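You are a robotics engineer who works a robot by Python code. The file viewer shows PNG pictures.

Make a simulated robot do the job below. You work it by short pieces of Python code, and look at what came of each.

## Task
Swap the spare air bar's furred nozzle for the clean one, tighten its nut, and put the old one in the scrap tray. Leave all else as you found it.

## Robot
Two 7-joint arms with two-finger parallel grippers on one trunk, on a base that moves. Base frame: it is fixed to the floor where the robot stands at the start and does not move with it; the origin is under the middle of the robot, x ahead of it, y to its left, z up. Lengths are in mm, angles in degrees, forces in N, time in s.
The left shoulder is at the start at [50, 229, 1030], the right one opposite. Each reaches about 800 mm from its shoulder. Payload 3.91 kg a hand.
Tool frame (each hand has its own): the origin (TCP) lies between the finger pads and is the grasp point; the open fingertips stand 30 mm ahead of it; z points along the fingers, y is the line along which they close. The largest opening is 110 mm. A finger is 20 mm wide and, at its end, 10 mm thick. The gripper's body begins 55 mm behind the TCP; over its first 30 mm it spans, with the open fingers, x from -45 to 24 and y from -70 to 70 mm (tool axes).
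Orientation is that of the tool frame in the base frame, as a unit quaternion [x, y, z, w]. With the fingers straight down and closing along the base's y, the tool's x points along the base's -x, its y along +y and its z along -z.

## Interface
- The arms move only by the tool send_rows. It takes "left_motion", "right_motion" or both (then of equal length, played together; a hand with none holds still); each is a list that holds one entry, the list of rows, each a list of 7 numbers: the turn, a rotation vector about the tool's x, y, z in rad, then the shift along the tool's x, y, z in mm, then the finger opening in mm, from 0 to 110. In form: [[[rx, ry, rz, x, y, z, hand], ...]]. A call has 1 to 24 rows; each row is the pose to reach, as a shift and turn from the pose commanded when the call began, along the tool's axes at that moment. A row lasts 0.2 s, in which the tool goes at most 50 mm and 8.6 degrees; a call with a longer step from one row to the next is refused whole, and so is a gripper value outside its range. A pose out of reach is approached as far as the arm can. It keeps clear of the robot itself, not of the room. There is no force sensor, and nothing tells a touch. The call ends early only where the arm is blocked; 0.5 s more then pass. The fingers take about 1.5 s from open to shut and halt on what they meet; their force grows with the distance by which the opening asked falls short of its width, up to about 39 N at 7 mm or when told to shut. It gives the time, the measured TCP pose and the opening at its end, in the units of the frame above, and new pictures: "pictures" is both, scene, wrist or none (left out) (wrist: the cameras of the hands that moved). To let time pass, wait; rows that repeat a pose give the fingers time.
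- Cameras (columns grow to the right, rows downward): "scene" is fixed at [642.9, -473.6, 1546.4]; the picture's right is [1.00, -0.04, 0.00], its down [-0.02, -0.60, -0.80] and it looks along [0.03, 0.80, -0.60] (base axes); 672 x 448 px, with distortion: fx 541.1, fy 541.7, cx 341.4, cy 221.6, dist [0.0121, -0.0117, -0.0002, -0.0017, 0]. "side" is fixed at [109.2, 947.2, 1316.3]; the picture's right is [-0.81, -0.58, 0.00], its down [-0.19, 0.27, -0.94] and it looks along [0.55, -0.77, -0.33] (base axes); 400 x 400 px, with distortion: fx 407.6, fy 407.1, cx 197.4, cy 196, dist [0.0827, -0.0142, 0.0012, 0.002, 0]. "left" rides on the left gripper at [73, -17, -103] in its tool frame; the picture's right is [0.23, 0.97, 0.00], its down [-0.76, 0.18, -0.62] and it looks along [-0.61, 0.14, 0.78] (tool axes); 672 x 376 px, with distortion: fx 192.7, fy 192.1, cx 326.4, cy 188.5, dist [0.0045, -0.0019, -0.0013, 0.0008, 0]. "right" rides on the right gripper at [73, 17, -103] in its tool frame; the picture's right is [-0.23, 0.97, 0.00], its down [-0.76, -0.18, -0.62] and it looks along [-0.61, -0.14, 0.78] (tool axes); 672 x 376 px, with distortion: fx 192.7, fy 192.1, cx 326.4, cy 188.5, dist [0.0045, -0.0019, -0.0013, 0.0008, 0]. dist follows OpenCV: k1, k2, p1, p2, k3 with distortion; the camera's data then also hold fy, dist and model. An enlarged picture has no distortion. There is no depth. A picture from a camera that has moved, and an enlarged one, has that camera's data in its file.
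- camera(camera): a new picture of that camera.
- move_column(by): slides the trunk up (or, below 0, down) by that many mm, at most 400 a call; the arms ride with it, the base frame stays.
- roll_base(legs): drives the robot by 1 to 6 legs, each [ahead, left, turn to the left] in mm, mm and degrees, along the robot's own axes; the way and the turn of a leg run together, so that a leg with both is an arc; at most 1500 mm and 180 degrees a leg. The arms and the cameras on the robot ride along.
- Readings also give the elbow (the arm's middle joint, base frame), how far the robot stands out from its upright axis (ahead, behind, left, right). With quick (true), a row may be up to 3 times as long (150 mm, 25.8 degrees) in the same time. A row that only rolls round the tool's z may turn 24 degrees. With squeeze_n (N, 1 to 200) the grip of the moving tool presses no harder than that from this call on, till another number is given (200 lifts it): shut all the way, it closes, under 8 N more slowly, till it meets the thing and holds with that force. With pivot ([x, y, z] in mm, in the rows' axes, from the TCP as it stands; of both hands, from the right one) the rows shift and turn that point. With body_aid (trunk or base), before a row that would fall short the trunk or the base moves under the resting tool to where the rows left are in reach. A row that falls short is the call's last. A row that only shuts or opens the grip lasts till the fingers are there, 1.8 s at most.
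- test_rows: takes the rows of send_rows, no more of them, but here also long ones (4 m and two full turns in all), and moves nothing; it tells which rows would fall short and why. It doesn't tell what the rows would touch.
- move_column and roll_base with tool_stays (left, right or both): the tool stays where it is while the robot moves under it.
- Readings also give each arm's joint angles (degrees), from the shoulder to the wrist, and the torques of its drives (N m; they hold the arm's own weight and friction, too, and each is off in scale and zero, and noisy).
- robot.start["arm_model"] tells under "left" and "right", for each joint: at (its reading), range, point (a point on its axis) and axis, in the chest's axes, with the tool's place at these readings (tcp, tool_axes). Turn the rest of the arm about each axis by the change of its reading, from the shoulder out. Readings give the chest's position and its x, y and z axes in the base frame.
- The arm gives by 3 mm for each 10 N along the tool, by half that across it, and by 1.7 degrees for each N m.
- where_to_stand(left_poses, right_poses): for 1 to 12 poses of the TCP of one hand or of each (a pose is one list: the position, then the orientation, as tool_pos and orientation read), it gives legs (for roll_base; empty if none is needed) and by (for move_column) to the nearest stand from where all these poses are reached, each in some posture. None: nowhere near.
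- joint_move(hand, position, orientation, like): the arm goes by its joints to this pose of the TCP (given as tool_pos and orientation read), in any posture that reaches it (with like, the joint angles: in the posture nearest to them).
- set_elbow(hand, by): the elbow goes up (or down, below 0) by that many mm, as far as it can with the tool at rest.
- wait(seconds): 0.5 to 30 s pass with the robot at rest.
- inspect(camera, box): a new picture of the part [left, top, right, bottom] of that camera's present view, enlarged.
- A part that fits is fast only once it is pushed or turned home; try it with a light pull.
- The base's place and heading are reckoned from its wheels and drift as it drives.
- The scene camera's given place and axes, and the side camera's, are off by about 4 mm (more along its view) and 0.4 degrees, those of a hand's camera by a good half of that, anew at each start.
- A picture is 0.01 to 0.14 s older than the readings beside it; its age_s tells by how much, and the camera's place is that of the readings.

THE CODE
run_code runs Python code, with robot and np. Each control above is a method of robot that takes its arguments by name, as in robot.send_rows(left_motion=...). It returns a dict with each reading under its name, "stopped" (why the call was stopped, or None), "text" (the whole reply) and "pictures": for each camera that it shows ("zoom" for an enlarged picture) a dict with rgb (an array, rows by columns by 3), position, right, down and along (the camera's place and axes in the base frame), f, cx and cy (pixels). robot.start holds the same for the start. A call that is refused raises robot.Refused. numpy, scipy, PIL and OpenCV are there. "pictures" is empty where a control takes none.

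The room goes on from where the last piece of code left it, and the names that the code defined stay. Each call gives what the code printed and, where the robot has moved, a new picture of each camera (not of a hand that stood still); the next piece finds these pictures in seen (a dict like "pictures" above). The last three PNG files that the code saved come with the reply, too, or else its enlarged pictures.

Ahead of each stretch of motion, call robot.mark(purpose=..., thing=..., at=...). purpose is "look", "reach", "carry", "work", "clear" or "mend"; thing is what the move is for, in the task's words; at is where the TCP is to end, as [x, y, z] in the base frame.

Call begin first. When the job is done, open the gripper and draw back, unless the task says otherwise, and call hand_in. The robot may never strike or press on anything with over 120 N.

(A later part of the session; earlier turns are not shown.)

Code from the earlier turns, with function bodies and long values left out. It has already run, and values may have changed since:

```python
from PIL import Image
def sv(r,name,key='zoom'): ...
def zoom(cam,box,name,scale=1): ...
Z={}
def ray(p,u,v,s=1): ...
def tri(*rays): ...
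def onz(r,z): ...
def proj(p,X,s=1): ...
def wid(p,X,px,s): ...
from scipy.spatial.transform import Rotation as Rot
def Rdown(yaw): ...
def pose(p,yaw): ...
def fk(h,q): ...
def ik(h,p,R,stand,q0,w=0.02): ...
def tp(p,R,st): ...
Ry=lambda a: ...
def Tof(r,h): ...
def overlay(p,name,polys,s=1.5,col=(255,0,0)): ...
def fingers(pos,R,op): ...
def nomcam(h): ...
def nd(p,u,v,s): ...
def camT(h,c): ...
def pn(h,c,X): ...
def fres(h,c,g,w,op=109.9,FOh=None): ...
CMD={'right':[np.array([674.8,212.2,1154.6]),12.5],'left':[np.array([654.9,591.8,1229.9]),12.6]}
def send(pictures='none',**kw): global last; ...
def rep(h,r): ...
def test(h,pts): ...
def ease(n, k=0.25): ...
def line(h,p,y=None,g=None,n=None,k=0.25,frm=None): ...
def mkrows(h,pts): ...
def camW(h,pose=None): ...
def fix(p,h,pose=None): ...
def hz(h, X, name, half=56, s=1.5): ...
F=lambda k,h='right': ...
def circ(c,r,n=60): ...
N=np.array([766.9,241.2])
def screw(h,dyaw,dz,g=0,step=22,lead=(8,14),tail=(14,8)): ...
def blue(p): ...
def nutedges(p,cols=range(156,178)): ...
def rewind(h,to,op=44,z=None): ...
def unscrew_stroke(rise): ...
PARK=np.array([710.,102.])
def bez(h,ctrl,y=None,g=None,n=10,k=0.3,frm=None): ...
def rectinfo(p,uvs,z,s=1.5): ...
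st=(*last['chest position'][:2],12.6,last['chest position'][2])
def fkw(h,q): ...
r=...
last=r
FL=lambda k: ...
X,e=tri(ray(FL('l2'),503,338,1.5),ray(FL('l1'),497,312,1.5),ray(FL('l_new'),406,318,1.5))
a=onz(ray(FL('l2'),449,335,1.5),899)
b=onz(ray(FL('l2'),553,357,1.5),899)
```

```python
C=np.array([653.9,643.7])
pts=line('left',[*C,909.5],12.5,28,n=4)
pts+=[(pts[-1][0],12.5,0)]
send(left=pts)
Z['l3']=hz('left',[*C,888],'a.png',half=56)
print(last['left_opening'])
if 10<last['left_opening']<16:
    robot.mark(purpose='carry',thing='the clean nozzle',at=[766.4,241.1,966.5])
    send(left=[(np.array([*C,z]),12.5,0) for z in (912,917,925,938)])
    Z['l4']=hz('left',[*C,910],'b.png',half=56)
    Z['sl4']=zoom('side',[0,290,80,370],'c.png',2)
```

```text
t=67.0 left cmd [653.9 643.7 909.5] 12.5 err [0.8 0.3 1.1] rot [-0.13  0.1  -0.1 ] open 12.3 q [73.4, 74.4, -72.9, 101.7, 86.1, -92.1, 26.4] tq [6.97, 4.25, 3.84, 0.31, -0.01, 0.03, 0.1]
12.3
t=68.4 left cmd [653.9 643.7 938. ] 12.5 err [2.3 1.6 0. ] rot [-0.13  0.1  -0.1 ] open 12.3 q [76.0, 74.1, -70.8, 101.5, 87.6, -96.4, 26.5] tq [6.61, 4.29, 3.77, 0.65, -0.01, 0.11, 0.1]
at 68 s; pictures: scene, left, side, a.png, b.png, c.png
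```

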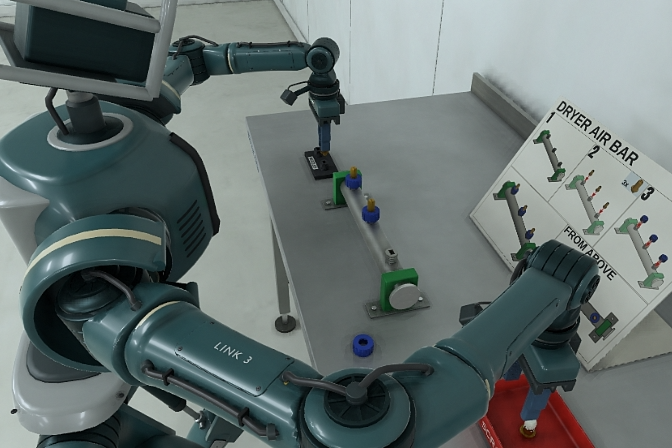

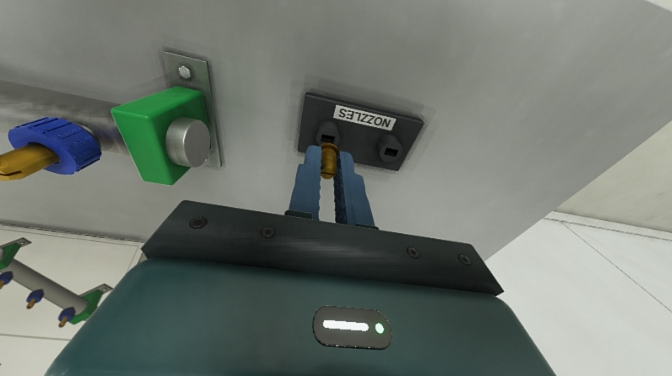

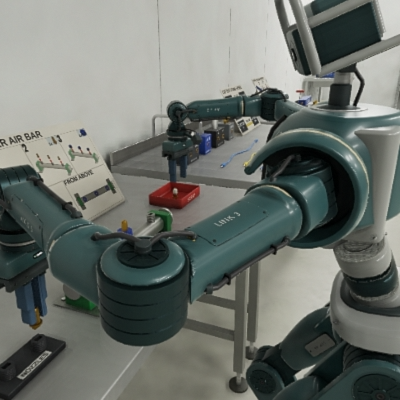

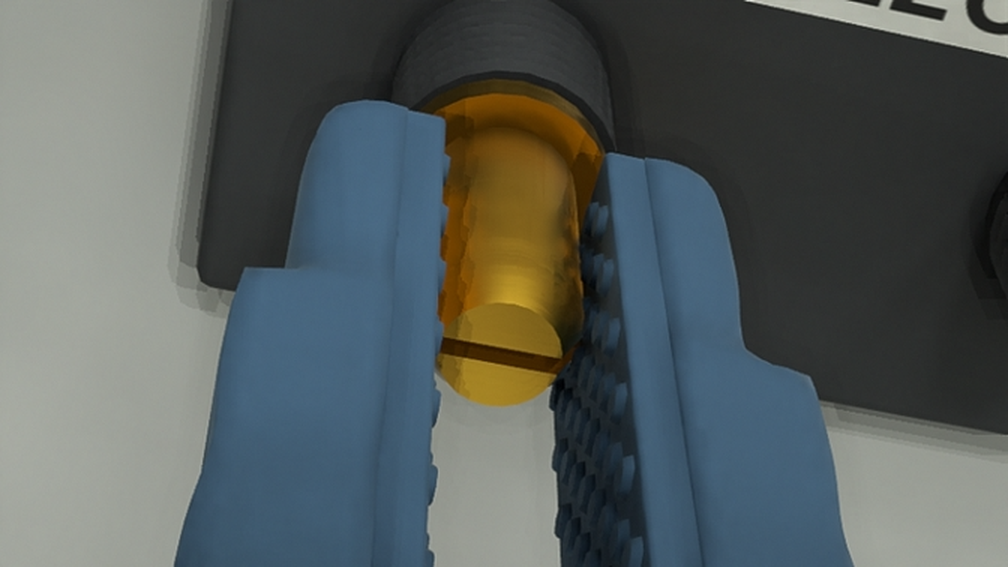

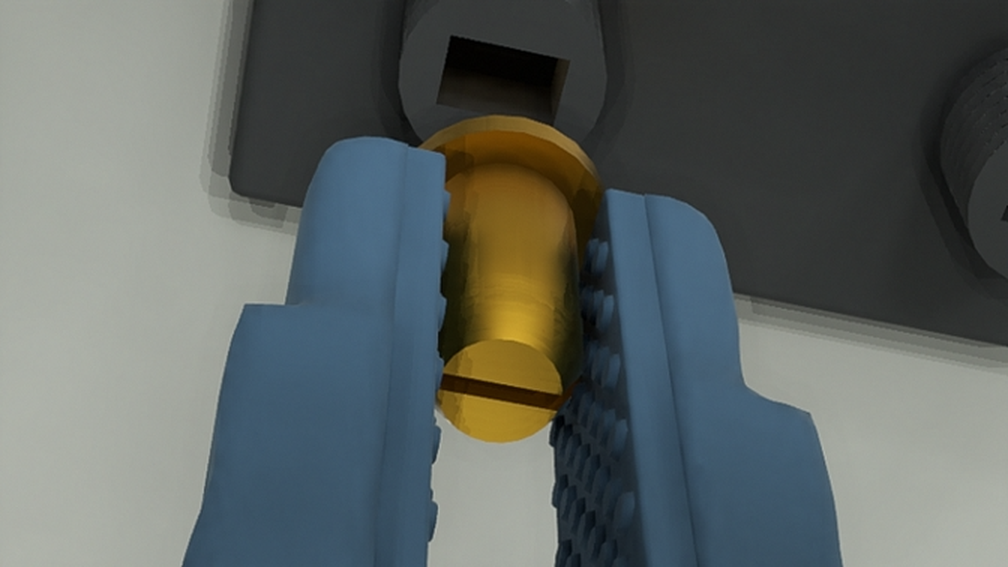

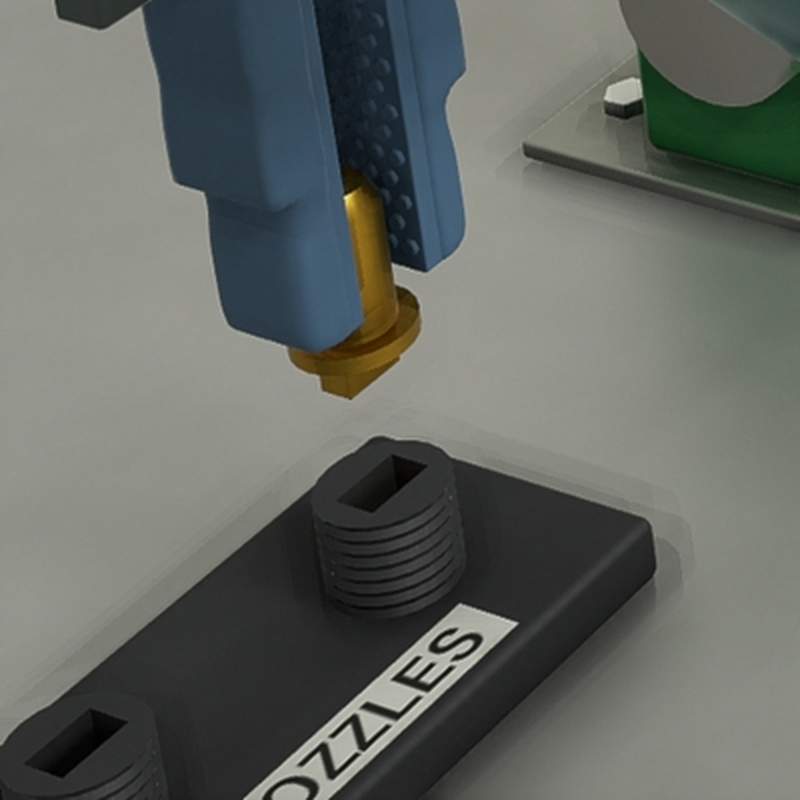

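```python
rectinfo(FL('l4'),[(451,36),(570,60),(557,128),(437,104)],870.4)
S0=np.array([766.5,241.1])
pts=bez('left',[[655,640,1060],[690,520,1045],[735,350,1040],[*S0,1050],[*S0,995]],n=17,k=0.22)
for p in pts: print(p[0])
test('left',pts)
```

```text
centre [653.32 643.95 870.4 ] sides [12.53  7.68 12.97  7.62] angles [13.57 16.76 13.35 13.51]
[654.08 643.08 947.67]
[655.06 639.71 966.14]
[658.44 627.97 991.13]
[ 665.45  603.36 1013.4 ]
[ 673.98  573.1  1026.56]
[ 682.96  541.02 1034.07]
[ 692.06  508.38 1038.33]
[ 701.18  475.54 1040.62]
[ 710.31  442.63 1041.6 ]
[ 719.42  409.7  1041.58]
[ 728.54  376.79 1040.7 ]
[ 737.66  343.92 1038.82]
[ 746.77  311.16 1035.49]
[ 755.81  278.83 1029.29]
[ 762.8   254.05 1018.71]
[ 766.06  242.63 1004.51]
[766.5 241.1 995. ]
every row is in reach
at 68 s; pictures: scene, side
```

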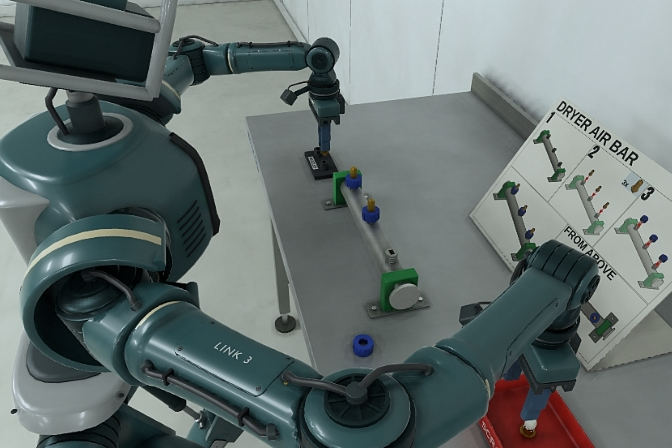

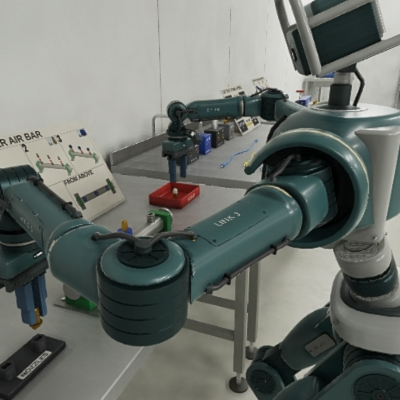

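```python
send(left=pts)
Z['l5']=hz('left',[*S0,950],'a.png',half=56)
Z['cl5']=zoom('scene',[352,215,432,270],'b.png',1.5)
Z['sl5']=zoom('side',[120,175,186,241],'c.png',2)
```

```text
t=72.3 left cmd [766.5 241.1 995. ] 12.5 err [0.5 0.2 0.6] rot [-0.13  0.1  -0.21] open 12.3 q [96.2, 11.6, -85.1, 86.8, 96.0, -96.4, 75.6] tq [10.33, 1.56, 3.71, -0.1, -0.06, 0.11, 0.15]
at 72 s; pictures: scene, left, side, a.png, b.png, c.png
```

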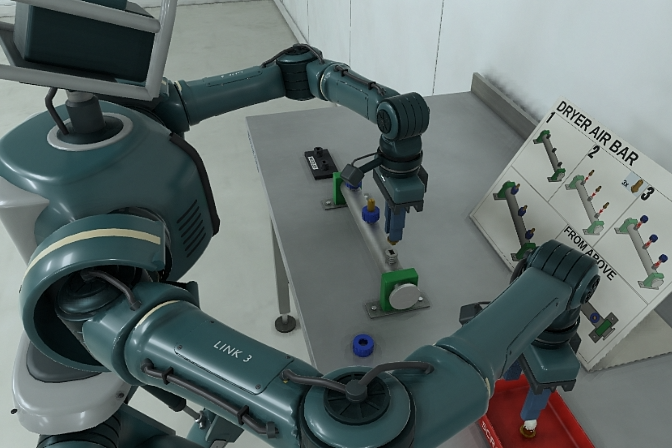

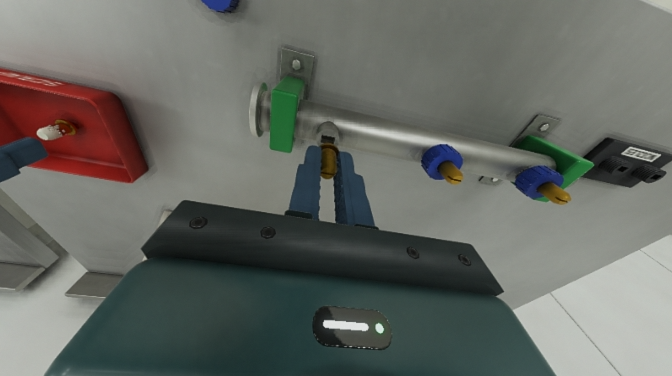

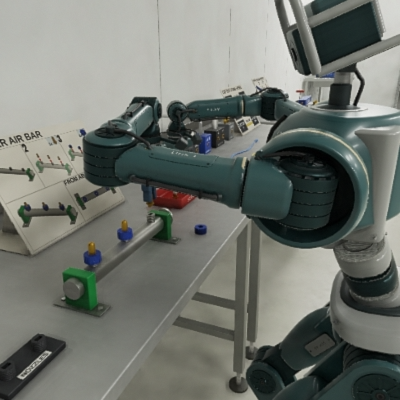

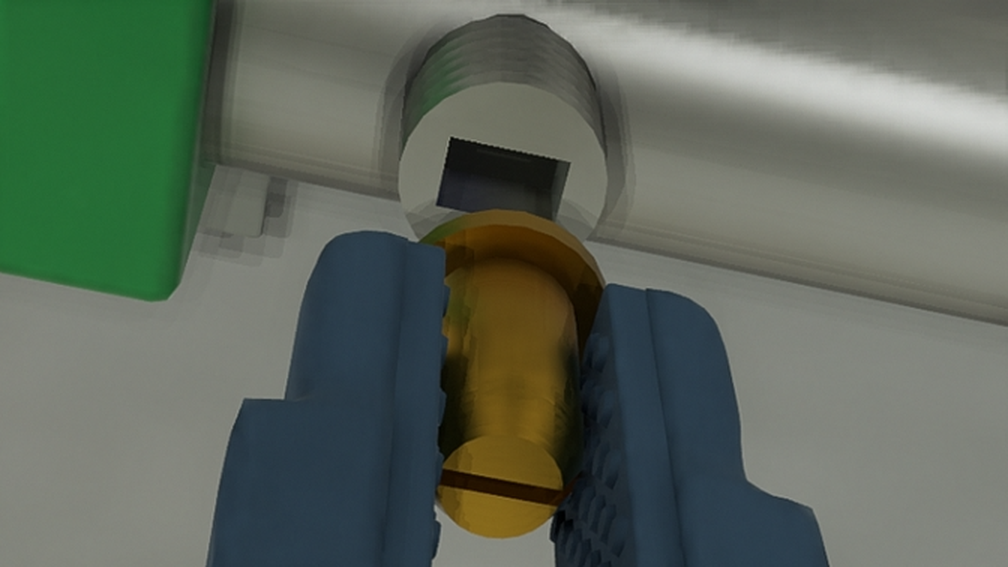

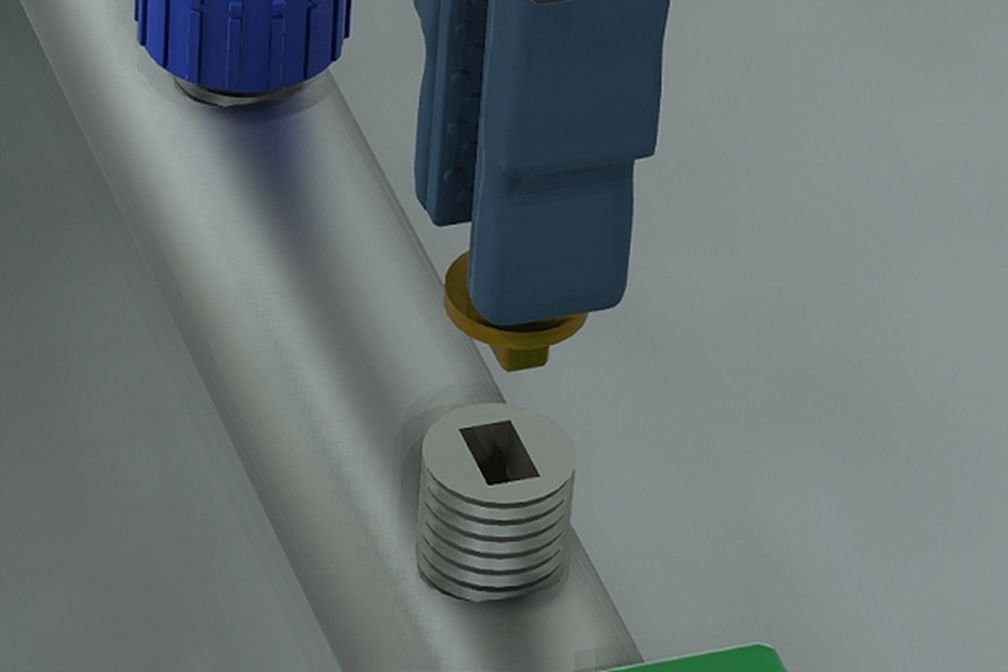

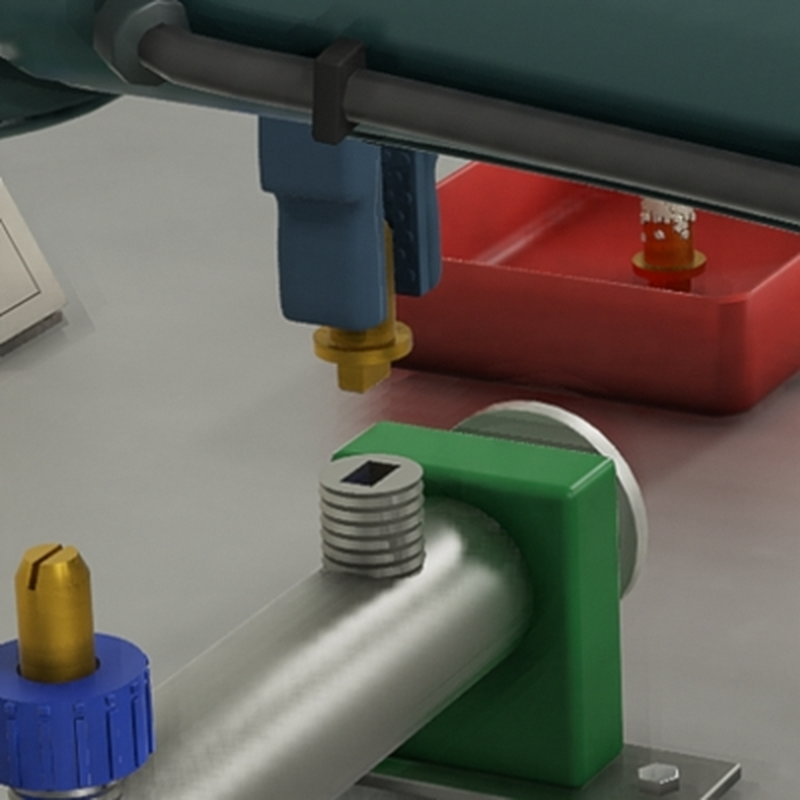

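```python
slot,e1=tri(ray(Z['cl5'],499,452.5,1.5),ray(Z['sl5'],371,474,2))
fl,e2=tri(ray(Z['cl5'],515.5,302.5,1.5),ray(Z['sl5'],363.5,350,2))
print(slot,e1,fl,e2,'offset',fl-slot)
c=rectinfo(FL('l5'),[(451,137),(571,162),(557,230),(436,206)],927)
# tang's near-end corners in the scene view at their known height
for z in (954.,955.,956.):
    print(z,[onz(ray(Z['cl5'],u,v,1.5),z) for u,v in ((509,372),(547,366))])
print([onz(ray(Z['cl5'],u,v,1.5),slot[2]) for u,v in ((488,485),(540,476),(511,420),(458,429))])
print([onz(ray(Z['sl5'],u,v,2),955) for u,v in ((339,389),(363,393),(389,377))])
print([onz(ray(Z['sl5'],u,v,2),slot[2]) for u,v in ((341,483),(372,487),(400,465))])
im=np.hstack([np.asarray(Z['cl5']['rgb'])[150:350,260:420],np.asarray(Z['sl5']['rgb'])[100:300,100:260]]).astype(np.uint8)
Image.fromarray(im).resize((1280,800),Image.BICUBIC).save('a.png')
```

```text
[758.03 241.6  935.56] [0.23, 0.23] [758.76 241.65 962.89] [0.32, 0.32] offset [ 0.72  0.05 27.33]
centre [766.89 241.82 927.  ] sides [12.67  7.73 13.09  7.78] angles [13.15 16.03 13.41 12.94]
954.0 [array([758.11, 237.53, 954.  ]), array([763.59, 238.64, 954.  ])]
955.0 [array([757.92, 236.33, 955.  ]), array([763.39, 237.44, 955.  ])]
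956.0 [array([757.72, 235.13, 956.  ]), array([763.18, 236.24, 956.  ])]
[array([755.87, 234.83, 935.56]), array([763.46, 236.49, 935.56]), array([760.76, 248.93, 935.56]), array([752.95, 247.23, 935.56])]
[array([761.32, 246.36, 955.  ]), array([755.76, 245.22, 955.  ]), array([757.61, 235.13, 955.  ])]
[array([759.33, 249.1 , 935.56]), array([752.66, 247.04, 935.56]), array([756.1 , 234.47, 935.56])]
at 72 s; pictures: a.png
```

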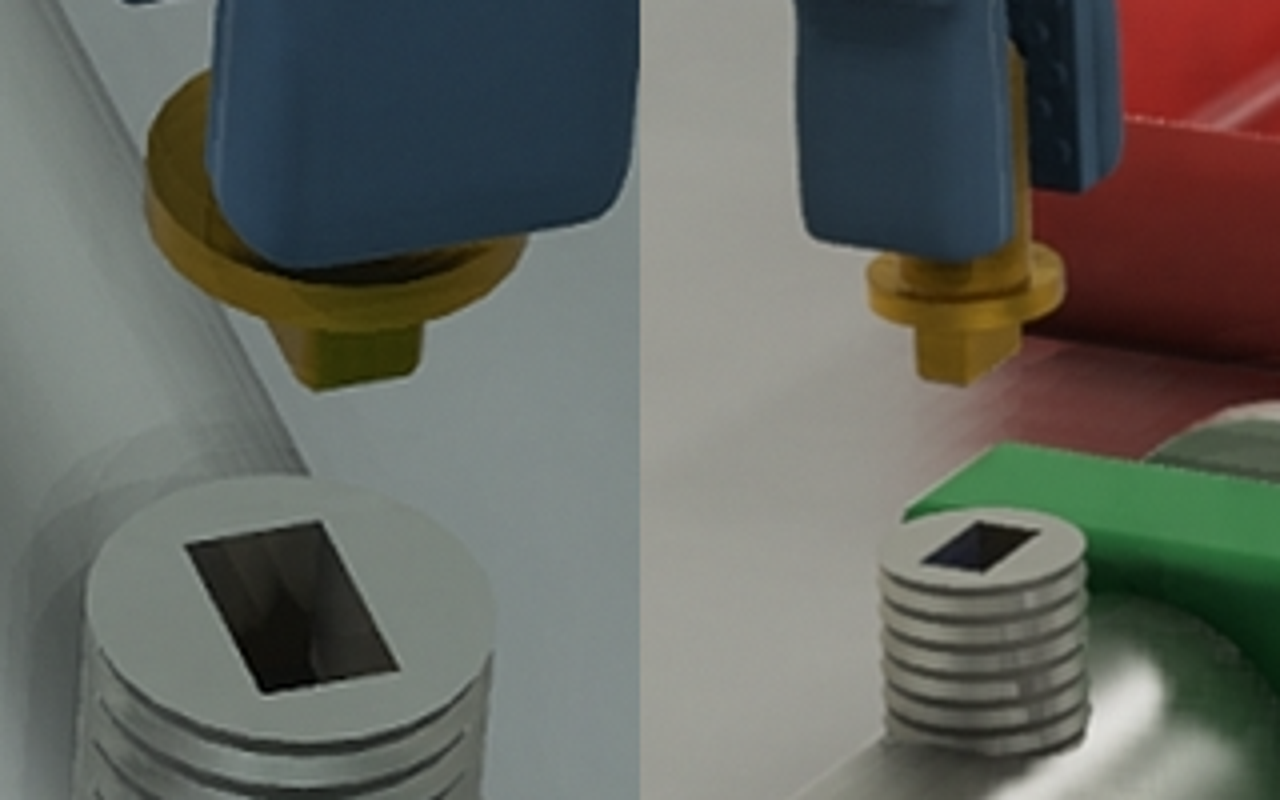

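```python
S1=np.array([765.8,241.1])
send(left=[(np.array([*S1,z]),12.5,0) for z in (990,983,978,975,972,969.5,967.3)])
Z['l6']=hz('left',[*S1,940],'a.png',half=56)
Z['cl6']=zoom('scene',[352,225,432,280],'b.png',1.5)
Z['sl6']=zoom('side',[120,175,186,241],'c.png',2)
```

```text
t=73.9 left cmd [765.8 241.1 967.3] 12.5 err [ 0.4  0.1 -0.3] rot [-0.13  0.1  -0.1 ] open 12.3 q [93.5, 12.1, -86.6, 88.0, 93.5, -94.2, 76.0] tq [10.12, 0.18, 3.54, -0.18, -0.02, 0.05, 0.08]
at 74 s; pictures: scene, left, side, a.png, b.png, c.png
```

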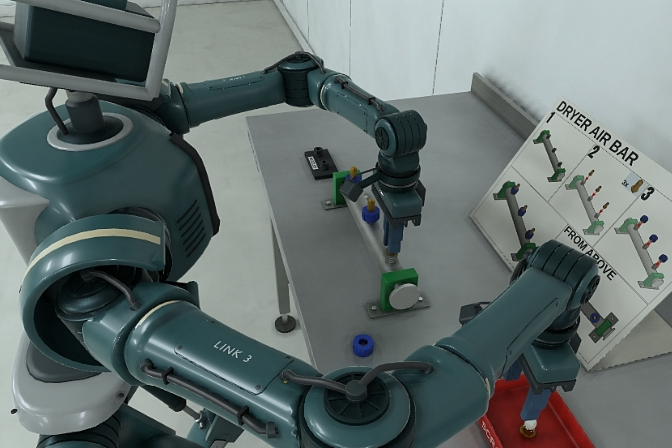

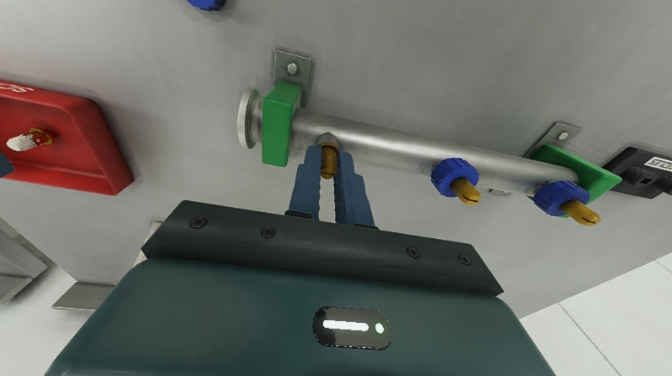

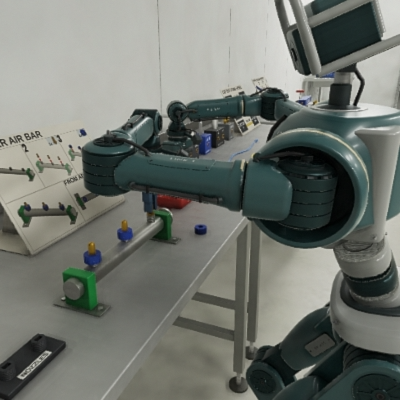

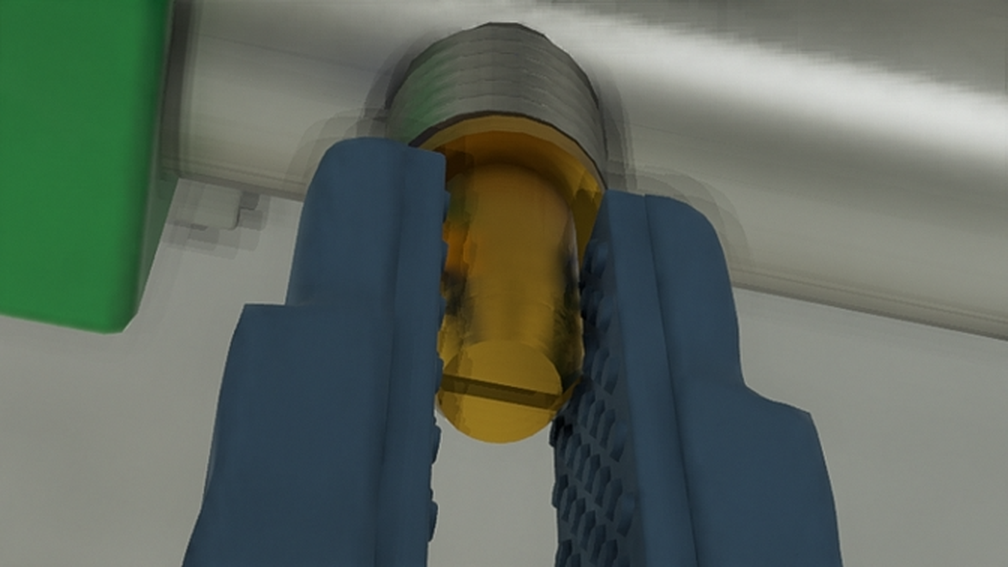

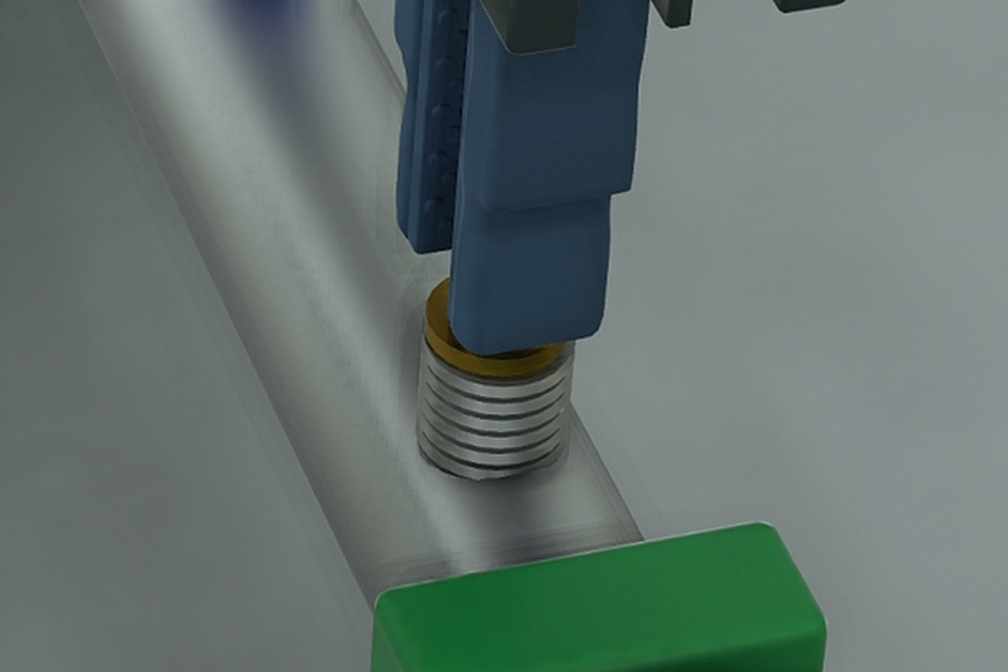

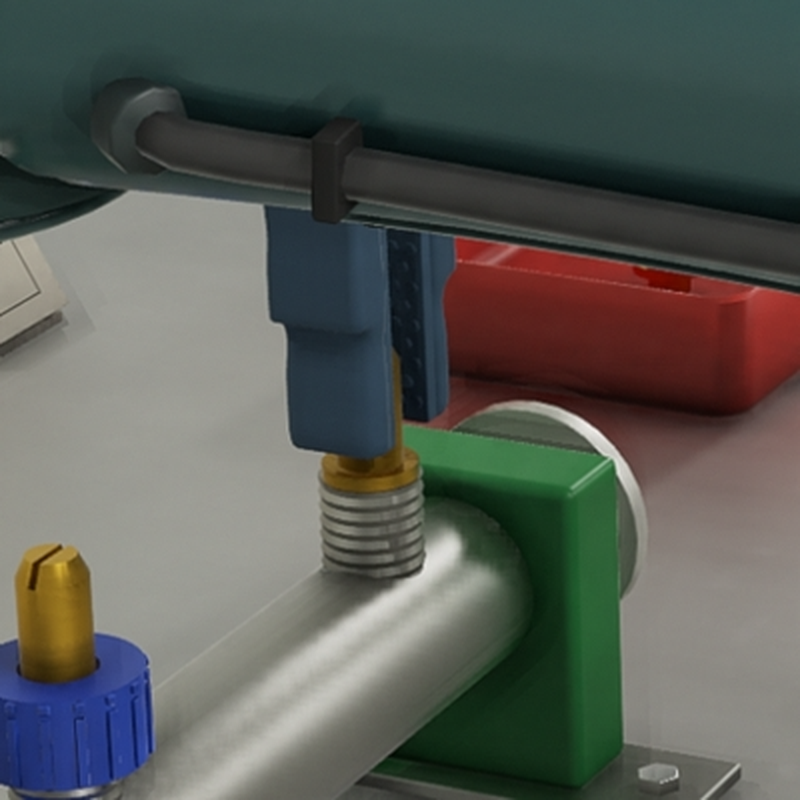

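```python
def segdist(a,b,c,d):
    A=a+np.linspace(0,1,60)[:,None]*(b-a); B=c+np.linspace(0,1,200)[:,None]*(d-c)
    return np.linalg.norm(A[:,None]-B[None],axis=2).min()
Rb=Rot.from_euler('z',12.6,degrees=True); o=np.array([st[0],st[1],st[3]])
cam=np.array([118,947,1307.]); tg=np.array([767,241,925.])
for p in ([766,241,967],[715,490,1060],[715,490,1100],[760,500,1080],[800,500,1080],[700,560,1100]):
    q,e,el=ik('left',p,Rdown(12.5),st,last['left_joint angles']); P=[Rb.apply(x)+o for x in fk('left',q)[2]]
    print(p,np.round(q),round(e,1),el,round(segdist(P[1],P[3],cam,tg)),round(segdist(P[3],P[5],cam,tg)))
Z['c_nut']=zoom('scene',[325,320,405,374],'c.png',1.5)
```

```text
[766, 241, 967] [ 94.  12. -86.  88.  94. -94.  76.] 0.0 [ 615.29  499.95 1132.37] 69 105
[715, 490, 1060] [ 102.   50.  -81.   99.  101. -107.   52.] 0.0 [ 480.84  654.95 1158.66] 30 77
[715, 490, 1100] [ 106.   48.  -79.   95.  104. -112.   51.] 0.0 [ 486.39  648.   1175.29] 44 86
[760, 500, 1080] [ 104.   43.  -82.   85.   99. -109.   44.] 0.0 [ 509.13  633.28 1171.58] 48 95
[800, 500, 1080] [ 104.   36.  -83.   74.   97. -108.   39.] 0.0 [ 535.77  609.08 1176.89] 61 109
[700, 560, 1100] [ 106.   56.  -79.   93.  101. -113.   40.] 0.0 [ 448.52  669.84 1167.22] 27 63
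at 74 s; pictures: c.png
```

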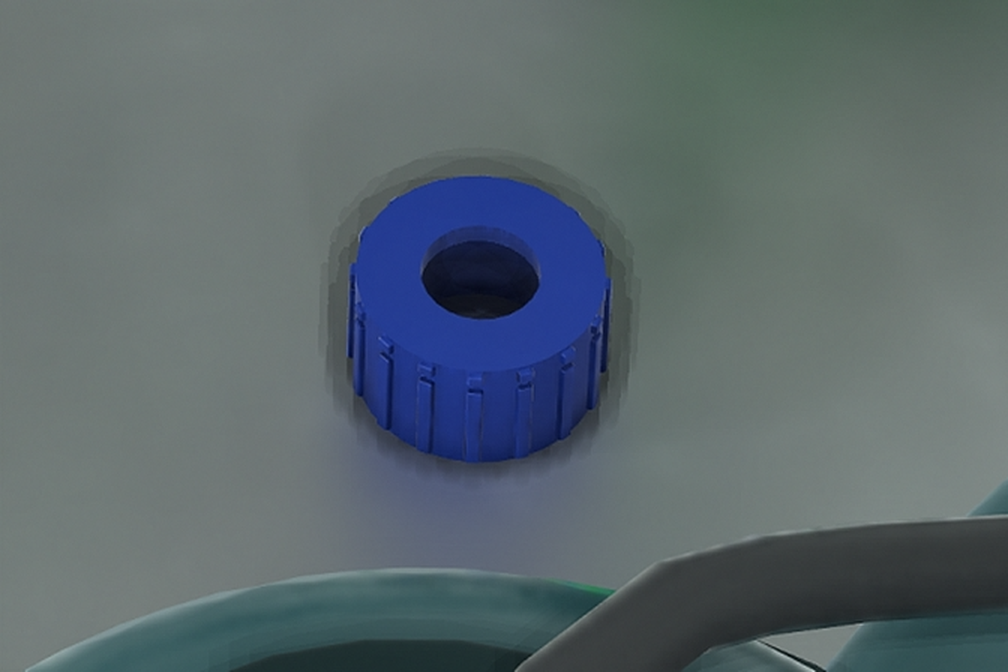

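```python
print(tri(ray(Z['c_nut'],481,272,1.5),ray(Z['s11n'],432,323,2)))
robot.mark(purpose='reach',thing='the nut (the left hand lets go of the clean nozzle and draws back)',at=[*PARK,871.5])
pl=CMD['left'][0].copy(); pr=CMD['right'][0].copy()
L=[(pl,12.5,34)]+bez('left',[[*S1,1050],[772,280,1085],[800,490,1085]],n=13,k=0.28,g=50,frm=(pl,12.5,34))
Rr=[(pr,5,50)]+bez('right',[[800,30,965],[*PARK,985],[*PARK,905]],y=72,g=48,n=13,k=0.2,frm=(pr,5,50))
for a,b in zip(L,Rr): print(a[0],b[0],round(b[1],1),round(np.linalg.norm((a[0]-b[0])[:2])))
print(robot.test_rows(left_motion=[mkrows('left',L)],right_motion=[mkrows('right',Rr)])['text'])
send(left=L,right=Rr)
Z['r15']=hz('right',[*PARK,850],'a.png',half=56)
Z['l7']=hz('left',[*S1,940],'b.png',half=56)
Z['s15']=zoom('side',[120,185,186,251],'c.png',2)
```

```text
(array([700.97, 103.26, 866.32]), [0.54, 0.54])
[765.8 241.1 967.3] [905. -50. 950.] 5 323
[765.82 241.26 976.05] [898.2  -44.81 950.98] 7.1 315
[766.05 242.72 993.1 ] [883.78 -33.79 953.1 ] 11.4 301
[ 767.02  249.18 1017.66] [863.97 -18.58 956.02] 17.4 285
[ 769.48  266.17 1042.55] [844.19  -3.31 958.79] 23.5 280
[ 773.01  291.16 1059.36] [824.41  12.02 961.21] 29.5 284
[ 776.95  319.49 1069.71] [804.62  27.42 963.01] 35.5 293
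[ 781.    348.97 1076.16] [784.82  42.9  963.77] 41.5 306
[ 785.07  378.88 1080.23] [765.06  58.41 962.82] 47.5 321
[ 789.14  408.95 1082.75] [745.58  73.76 958.87] 53.5 338
[ 793.19  439.1  1084.2 ] [727.42  88.13 949.37] 59.6 357
[ 796.58  464.36 1084.81] [714.29  98.58 931.07] 65.6 375
[ 798.84  481.32 1084.98] [710.38 101.7  913.59] 69.9 390
[ 800.  490. 1085.] [710. 102. 905.] 72.0 398
every row is in reach
t=78.1 left cmd [ 800.  490. 1085.] 12.5 err [ 0.2  0.1 -0.1] rot [-0.23 -0.02 -0.21] open 49.6 q [105.7, 36.1, -86.9, 74.8, 99.4, -105.1, 39.9] tq [10.92, -1.39, 3.61, -0.41, 0.01, 0.0, 0.13]
t=78.1 right cmd [710. 102. 905.] 72.0 err [0.5 0.1 0.7] rot [-0.23  0.12  0.18] open 48.3 q [96.7, 42.1, -102.7, 122.7, -90.1, 80.6, -159.4] tq [10.21, -0.02, 5.73, -0.07, 0.09, 0.04, -0.01]
at 78 s; pictures: scene, right, left, side, a.png, b.png, c.png
```

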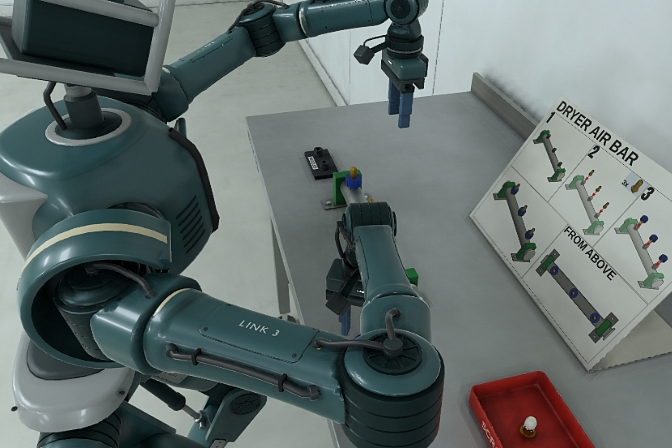

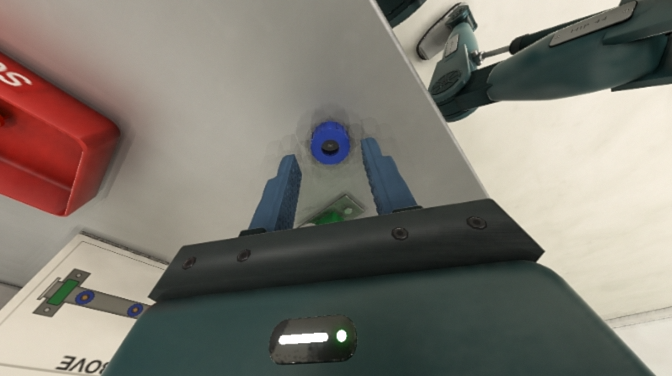

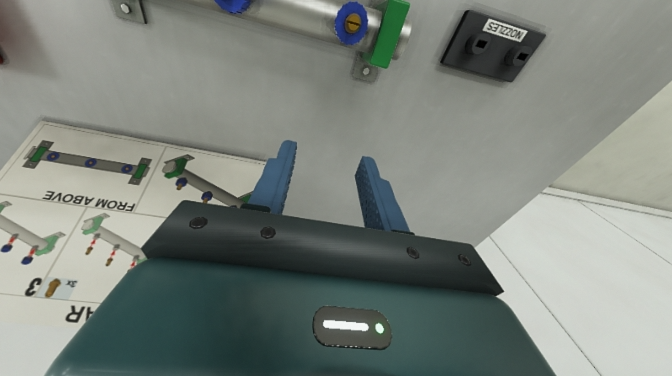

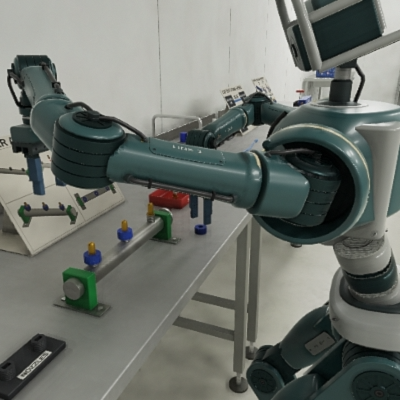

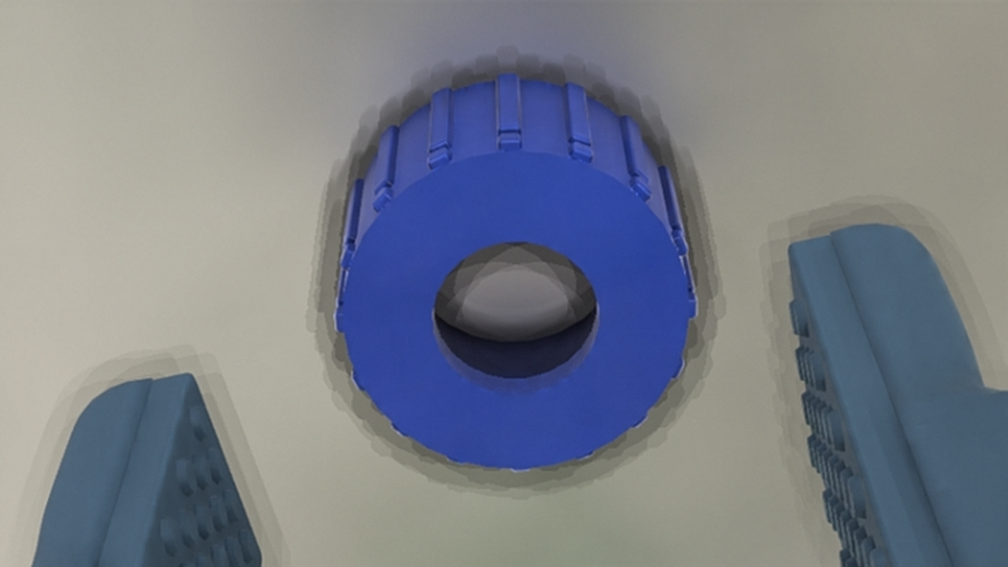

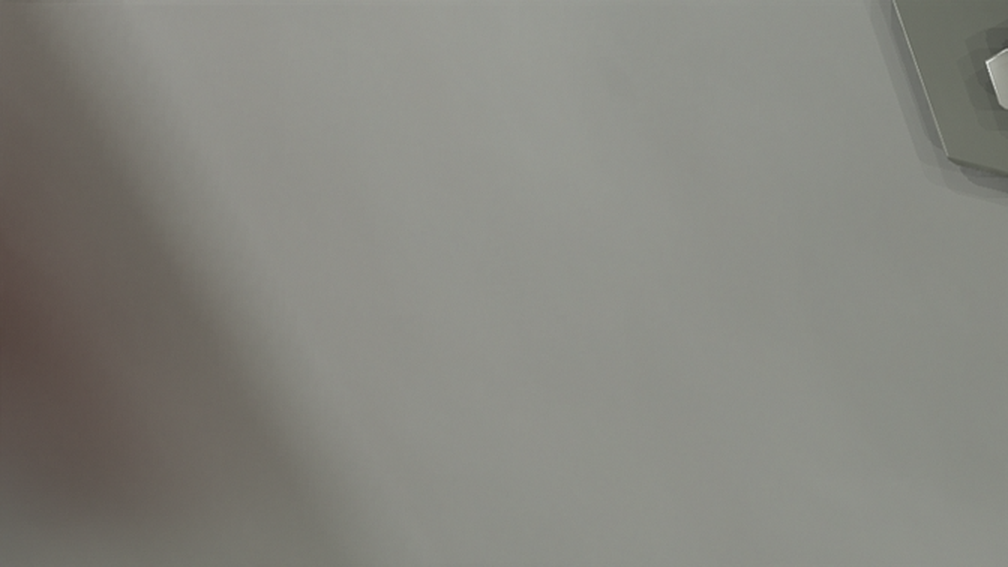

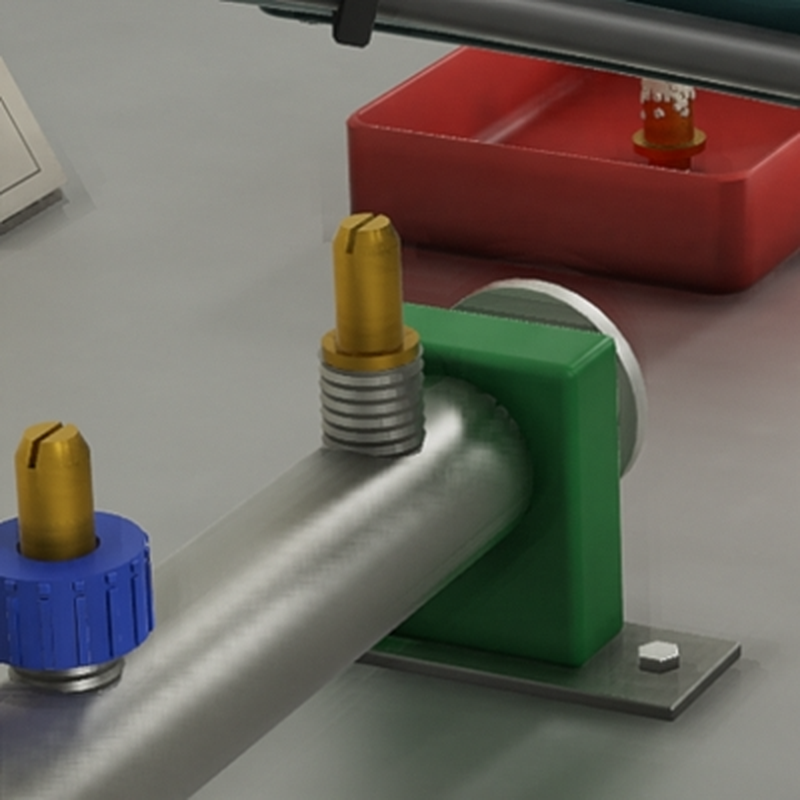

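```python
a=onz(ray(F('r10'),501,316,1.5),857.5); b=onz(ray(F('r15'),516,310,1.5),856.3); print(a,b,b-a)
# where the nut sat in the hand while it was on its thread
for k,uv in (('r3',(500,265)),('r5',(500,263)),('r6',(501,272)),('r9',(501,395))):
    p=F(k); X=onz(ray(p,*uv,1.5),p['pose'][0][2]-15.2); print(k,Rdown(p['pose'][1]).inv().apply(X-p['pose'][0]))
print(Rdown(72).inv().apply(b-CMD['right'][0]))
```

```text
[709.65 101.22 857.5 ] [709.14 102.47 856.3 ] [-0.5   1.26 -1.2 ]
r3 [ 0.91  0.01 15.2 ]
r5 [ 1.13  0.06 15.2 ]
r6 [ 0.93  0.11 15.2 ]
r9 [ 0.87  0.1  15.2 ]
[-0.19  0.96 48.7 ]
at 78 s; pictures: none, as the robot has not moved
```

```python
P2=np.array([709.6,102.9])
pts=line('right',[*P2,871.7],72,44,n=4)
pts+=[(pts[-1][0],72,0)]
send(right=pts)
Z['r16']=hz('right',[*P2,849],'a.png',half=70)
Z['s16']=zoom('side',[165,200,231,266],'b.png',2)
if 31<last['right_opening']<35:
    robot.mark(purpose='carry',thing='the nut (onto the clean nozzle)',at=[766.9,241.2,954])
    pts=bez('right',[[*P2,990],[715,115,1005],[766.9,241.2,1050],[766.9,241.2,996]],n=12,k=0.25)
    for p in pts: print(p[0])
    test('right',pts)
```

```text
t=79.8 right cmd [709.6 102.9 871.7] 72 err [-0.6 -0.3 -0.1] rot [-0.23  0.12  0.18] open 33.2 q [92.8, 41.3, -105.1, 121.7, -95.1, 77.9, -158.8] tq [9.98, -0.02, 5.8, 0.43, 0.2, 0.11, -0.05]
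[709.61 102.93 880.14]
[709.74 103.23 897.46]
[710.46 104.9  923.59]
[712.45 109.63 949.71]
[716.71 119.8  973.87]
[723.61 136.38 993.42]
[ 732.3   157.35 1007.24]
[ 741.9   180.57 1016.03]
[ 751.95  204.9  1019.86]
[ 761.74  228.67 1016.  ]
[ 766.35  239.86 1004.27]
[766.9 241.2 996. ]
every row is in reach
at 80 s; pictures: scene, right, side, a.png, b.png
```

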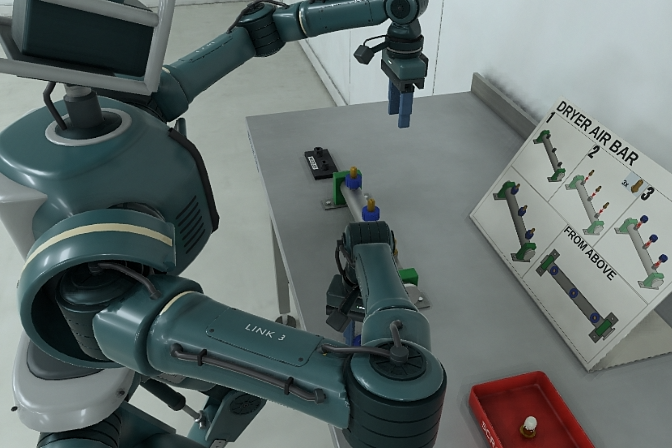

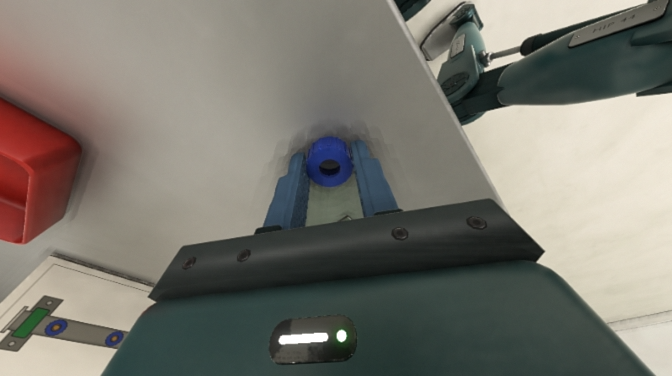

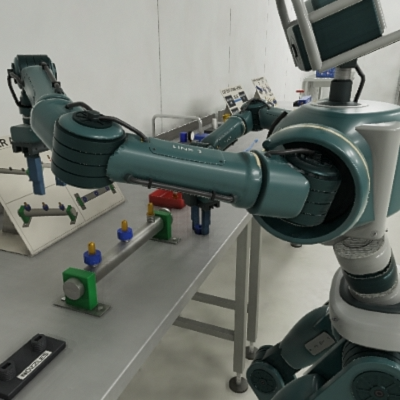

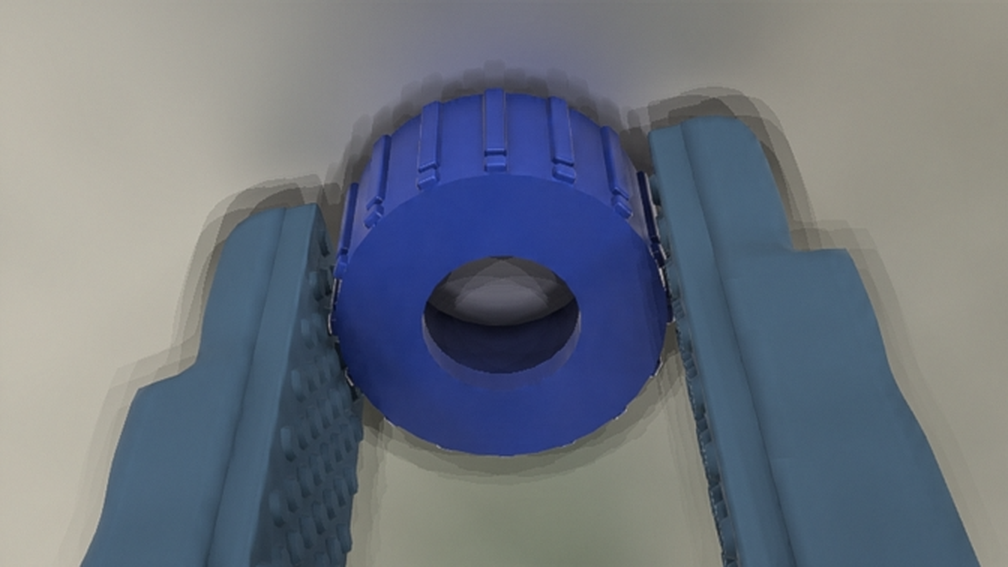

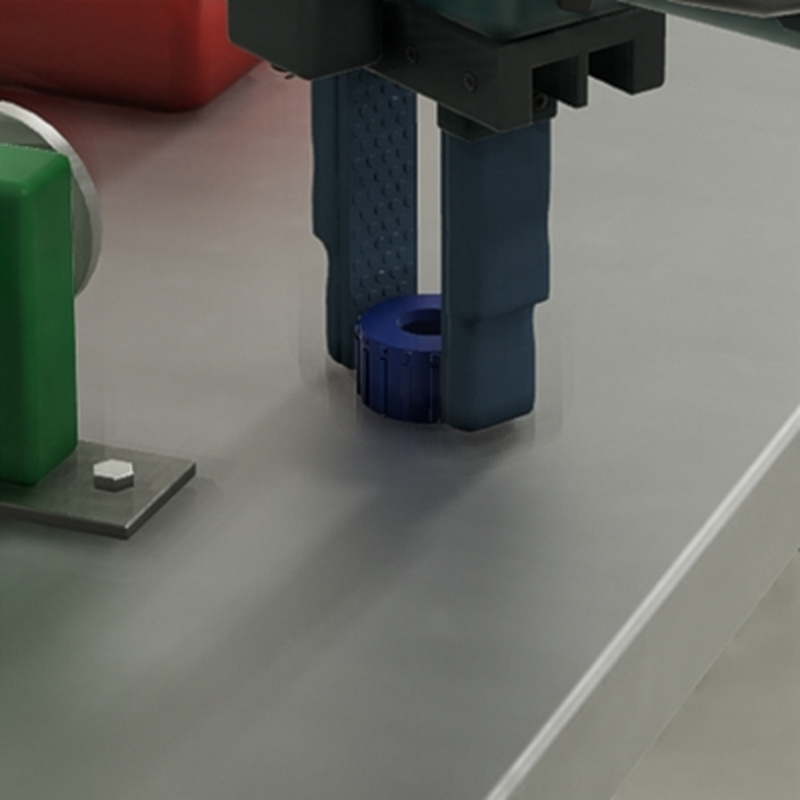

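```python
pts=bez('right',[[*P2,990],[715,115,1005],[766.9,241.2,1050],[766.9,241.2,1000]],n=12,k=0.25)
send(right=pts)
Z['r17']=hz('right',[*N,960],'a.png',half=70)
Z['s17']=zoom('side',[120,175,186,241],'b.png',2)
for k in ('r9','r17'): print(Z[k]['cx'],Z[k]['cy'])
```

```text
t=82.7 right cmd [ 766.9  241.2 1000. ] 72.0 err [-0.6 -0.2 -0.2] rot [-0.23  0.12  0.18] open 33.2 q [103.6, 15.6, -94.5, 90.0, -76.8, 89.5, -165.7] tq [12.2, 0.89, 6.2, -1.02, -0.02, -0.05, 0.02]
318.9 364.0
323.7 364.0
at 83 s; pictures: scene, right, side, a.png, b.png
```

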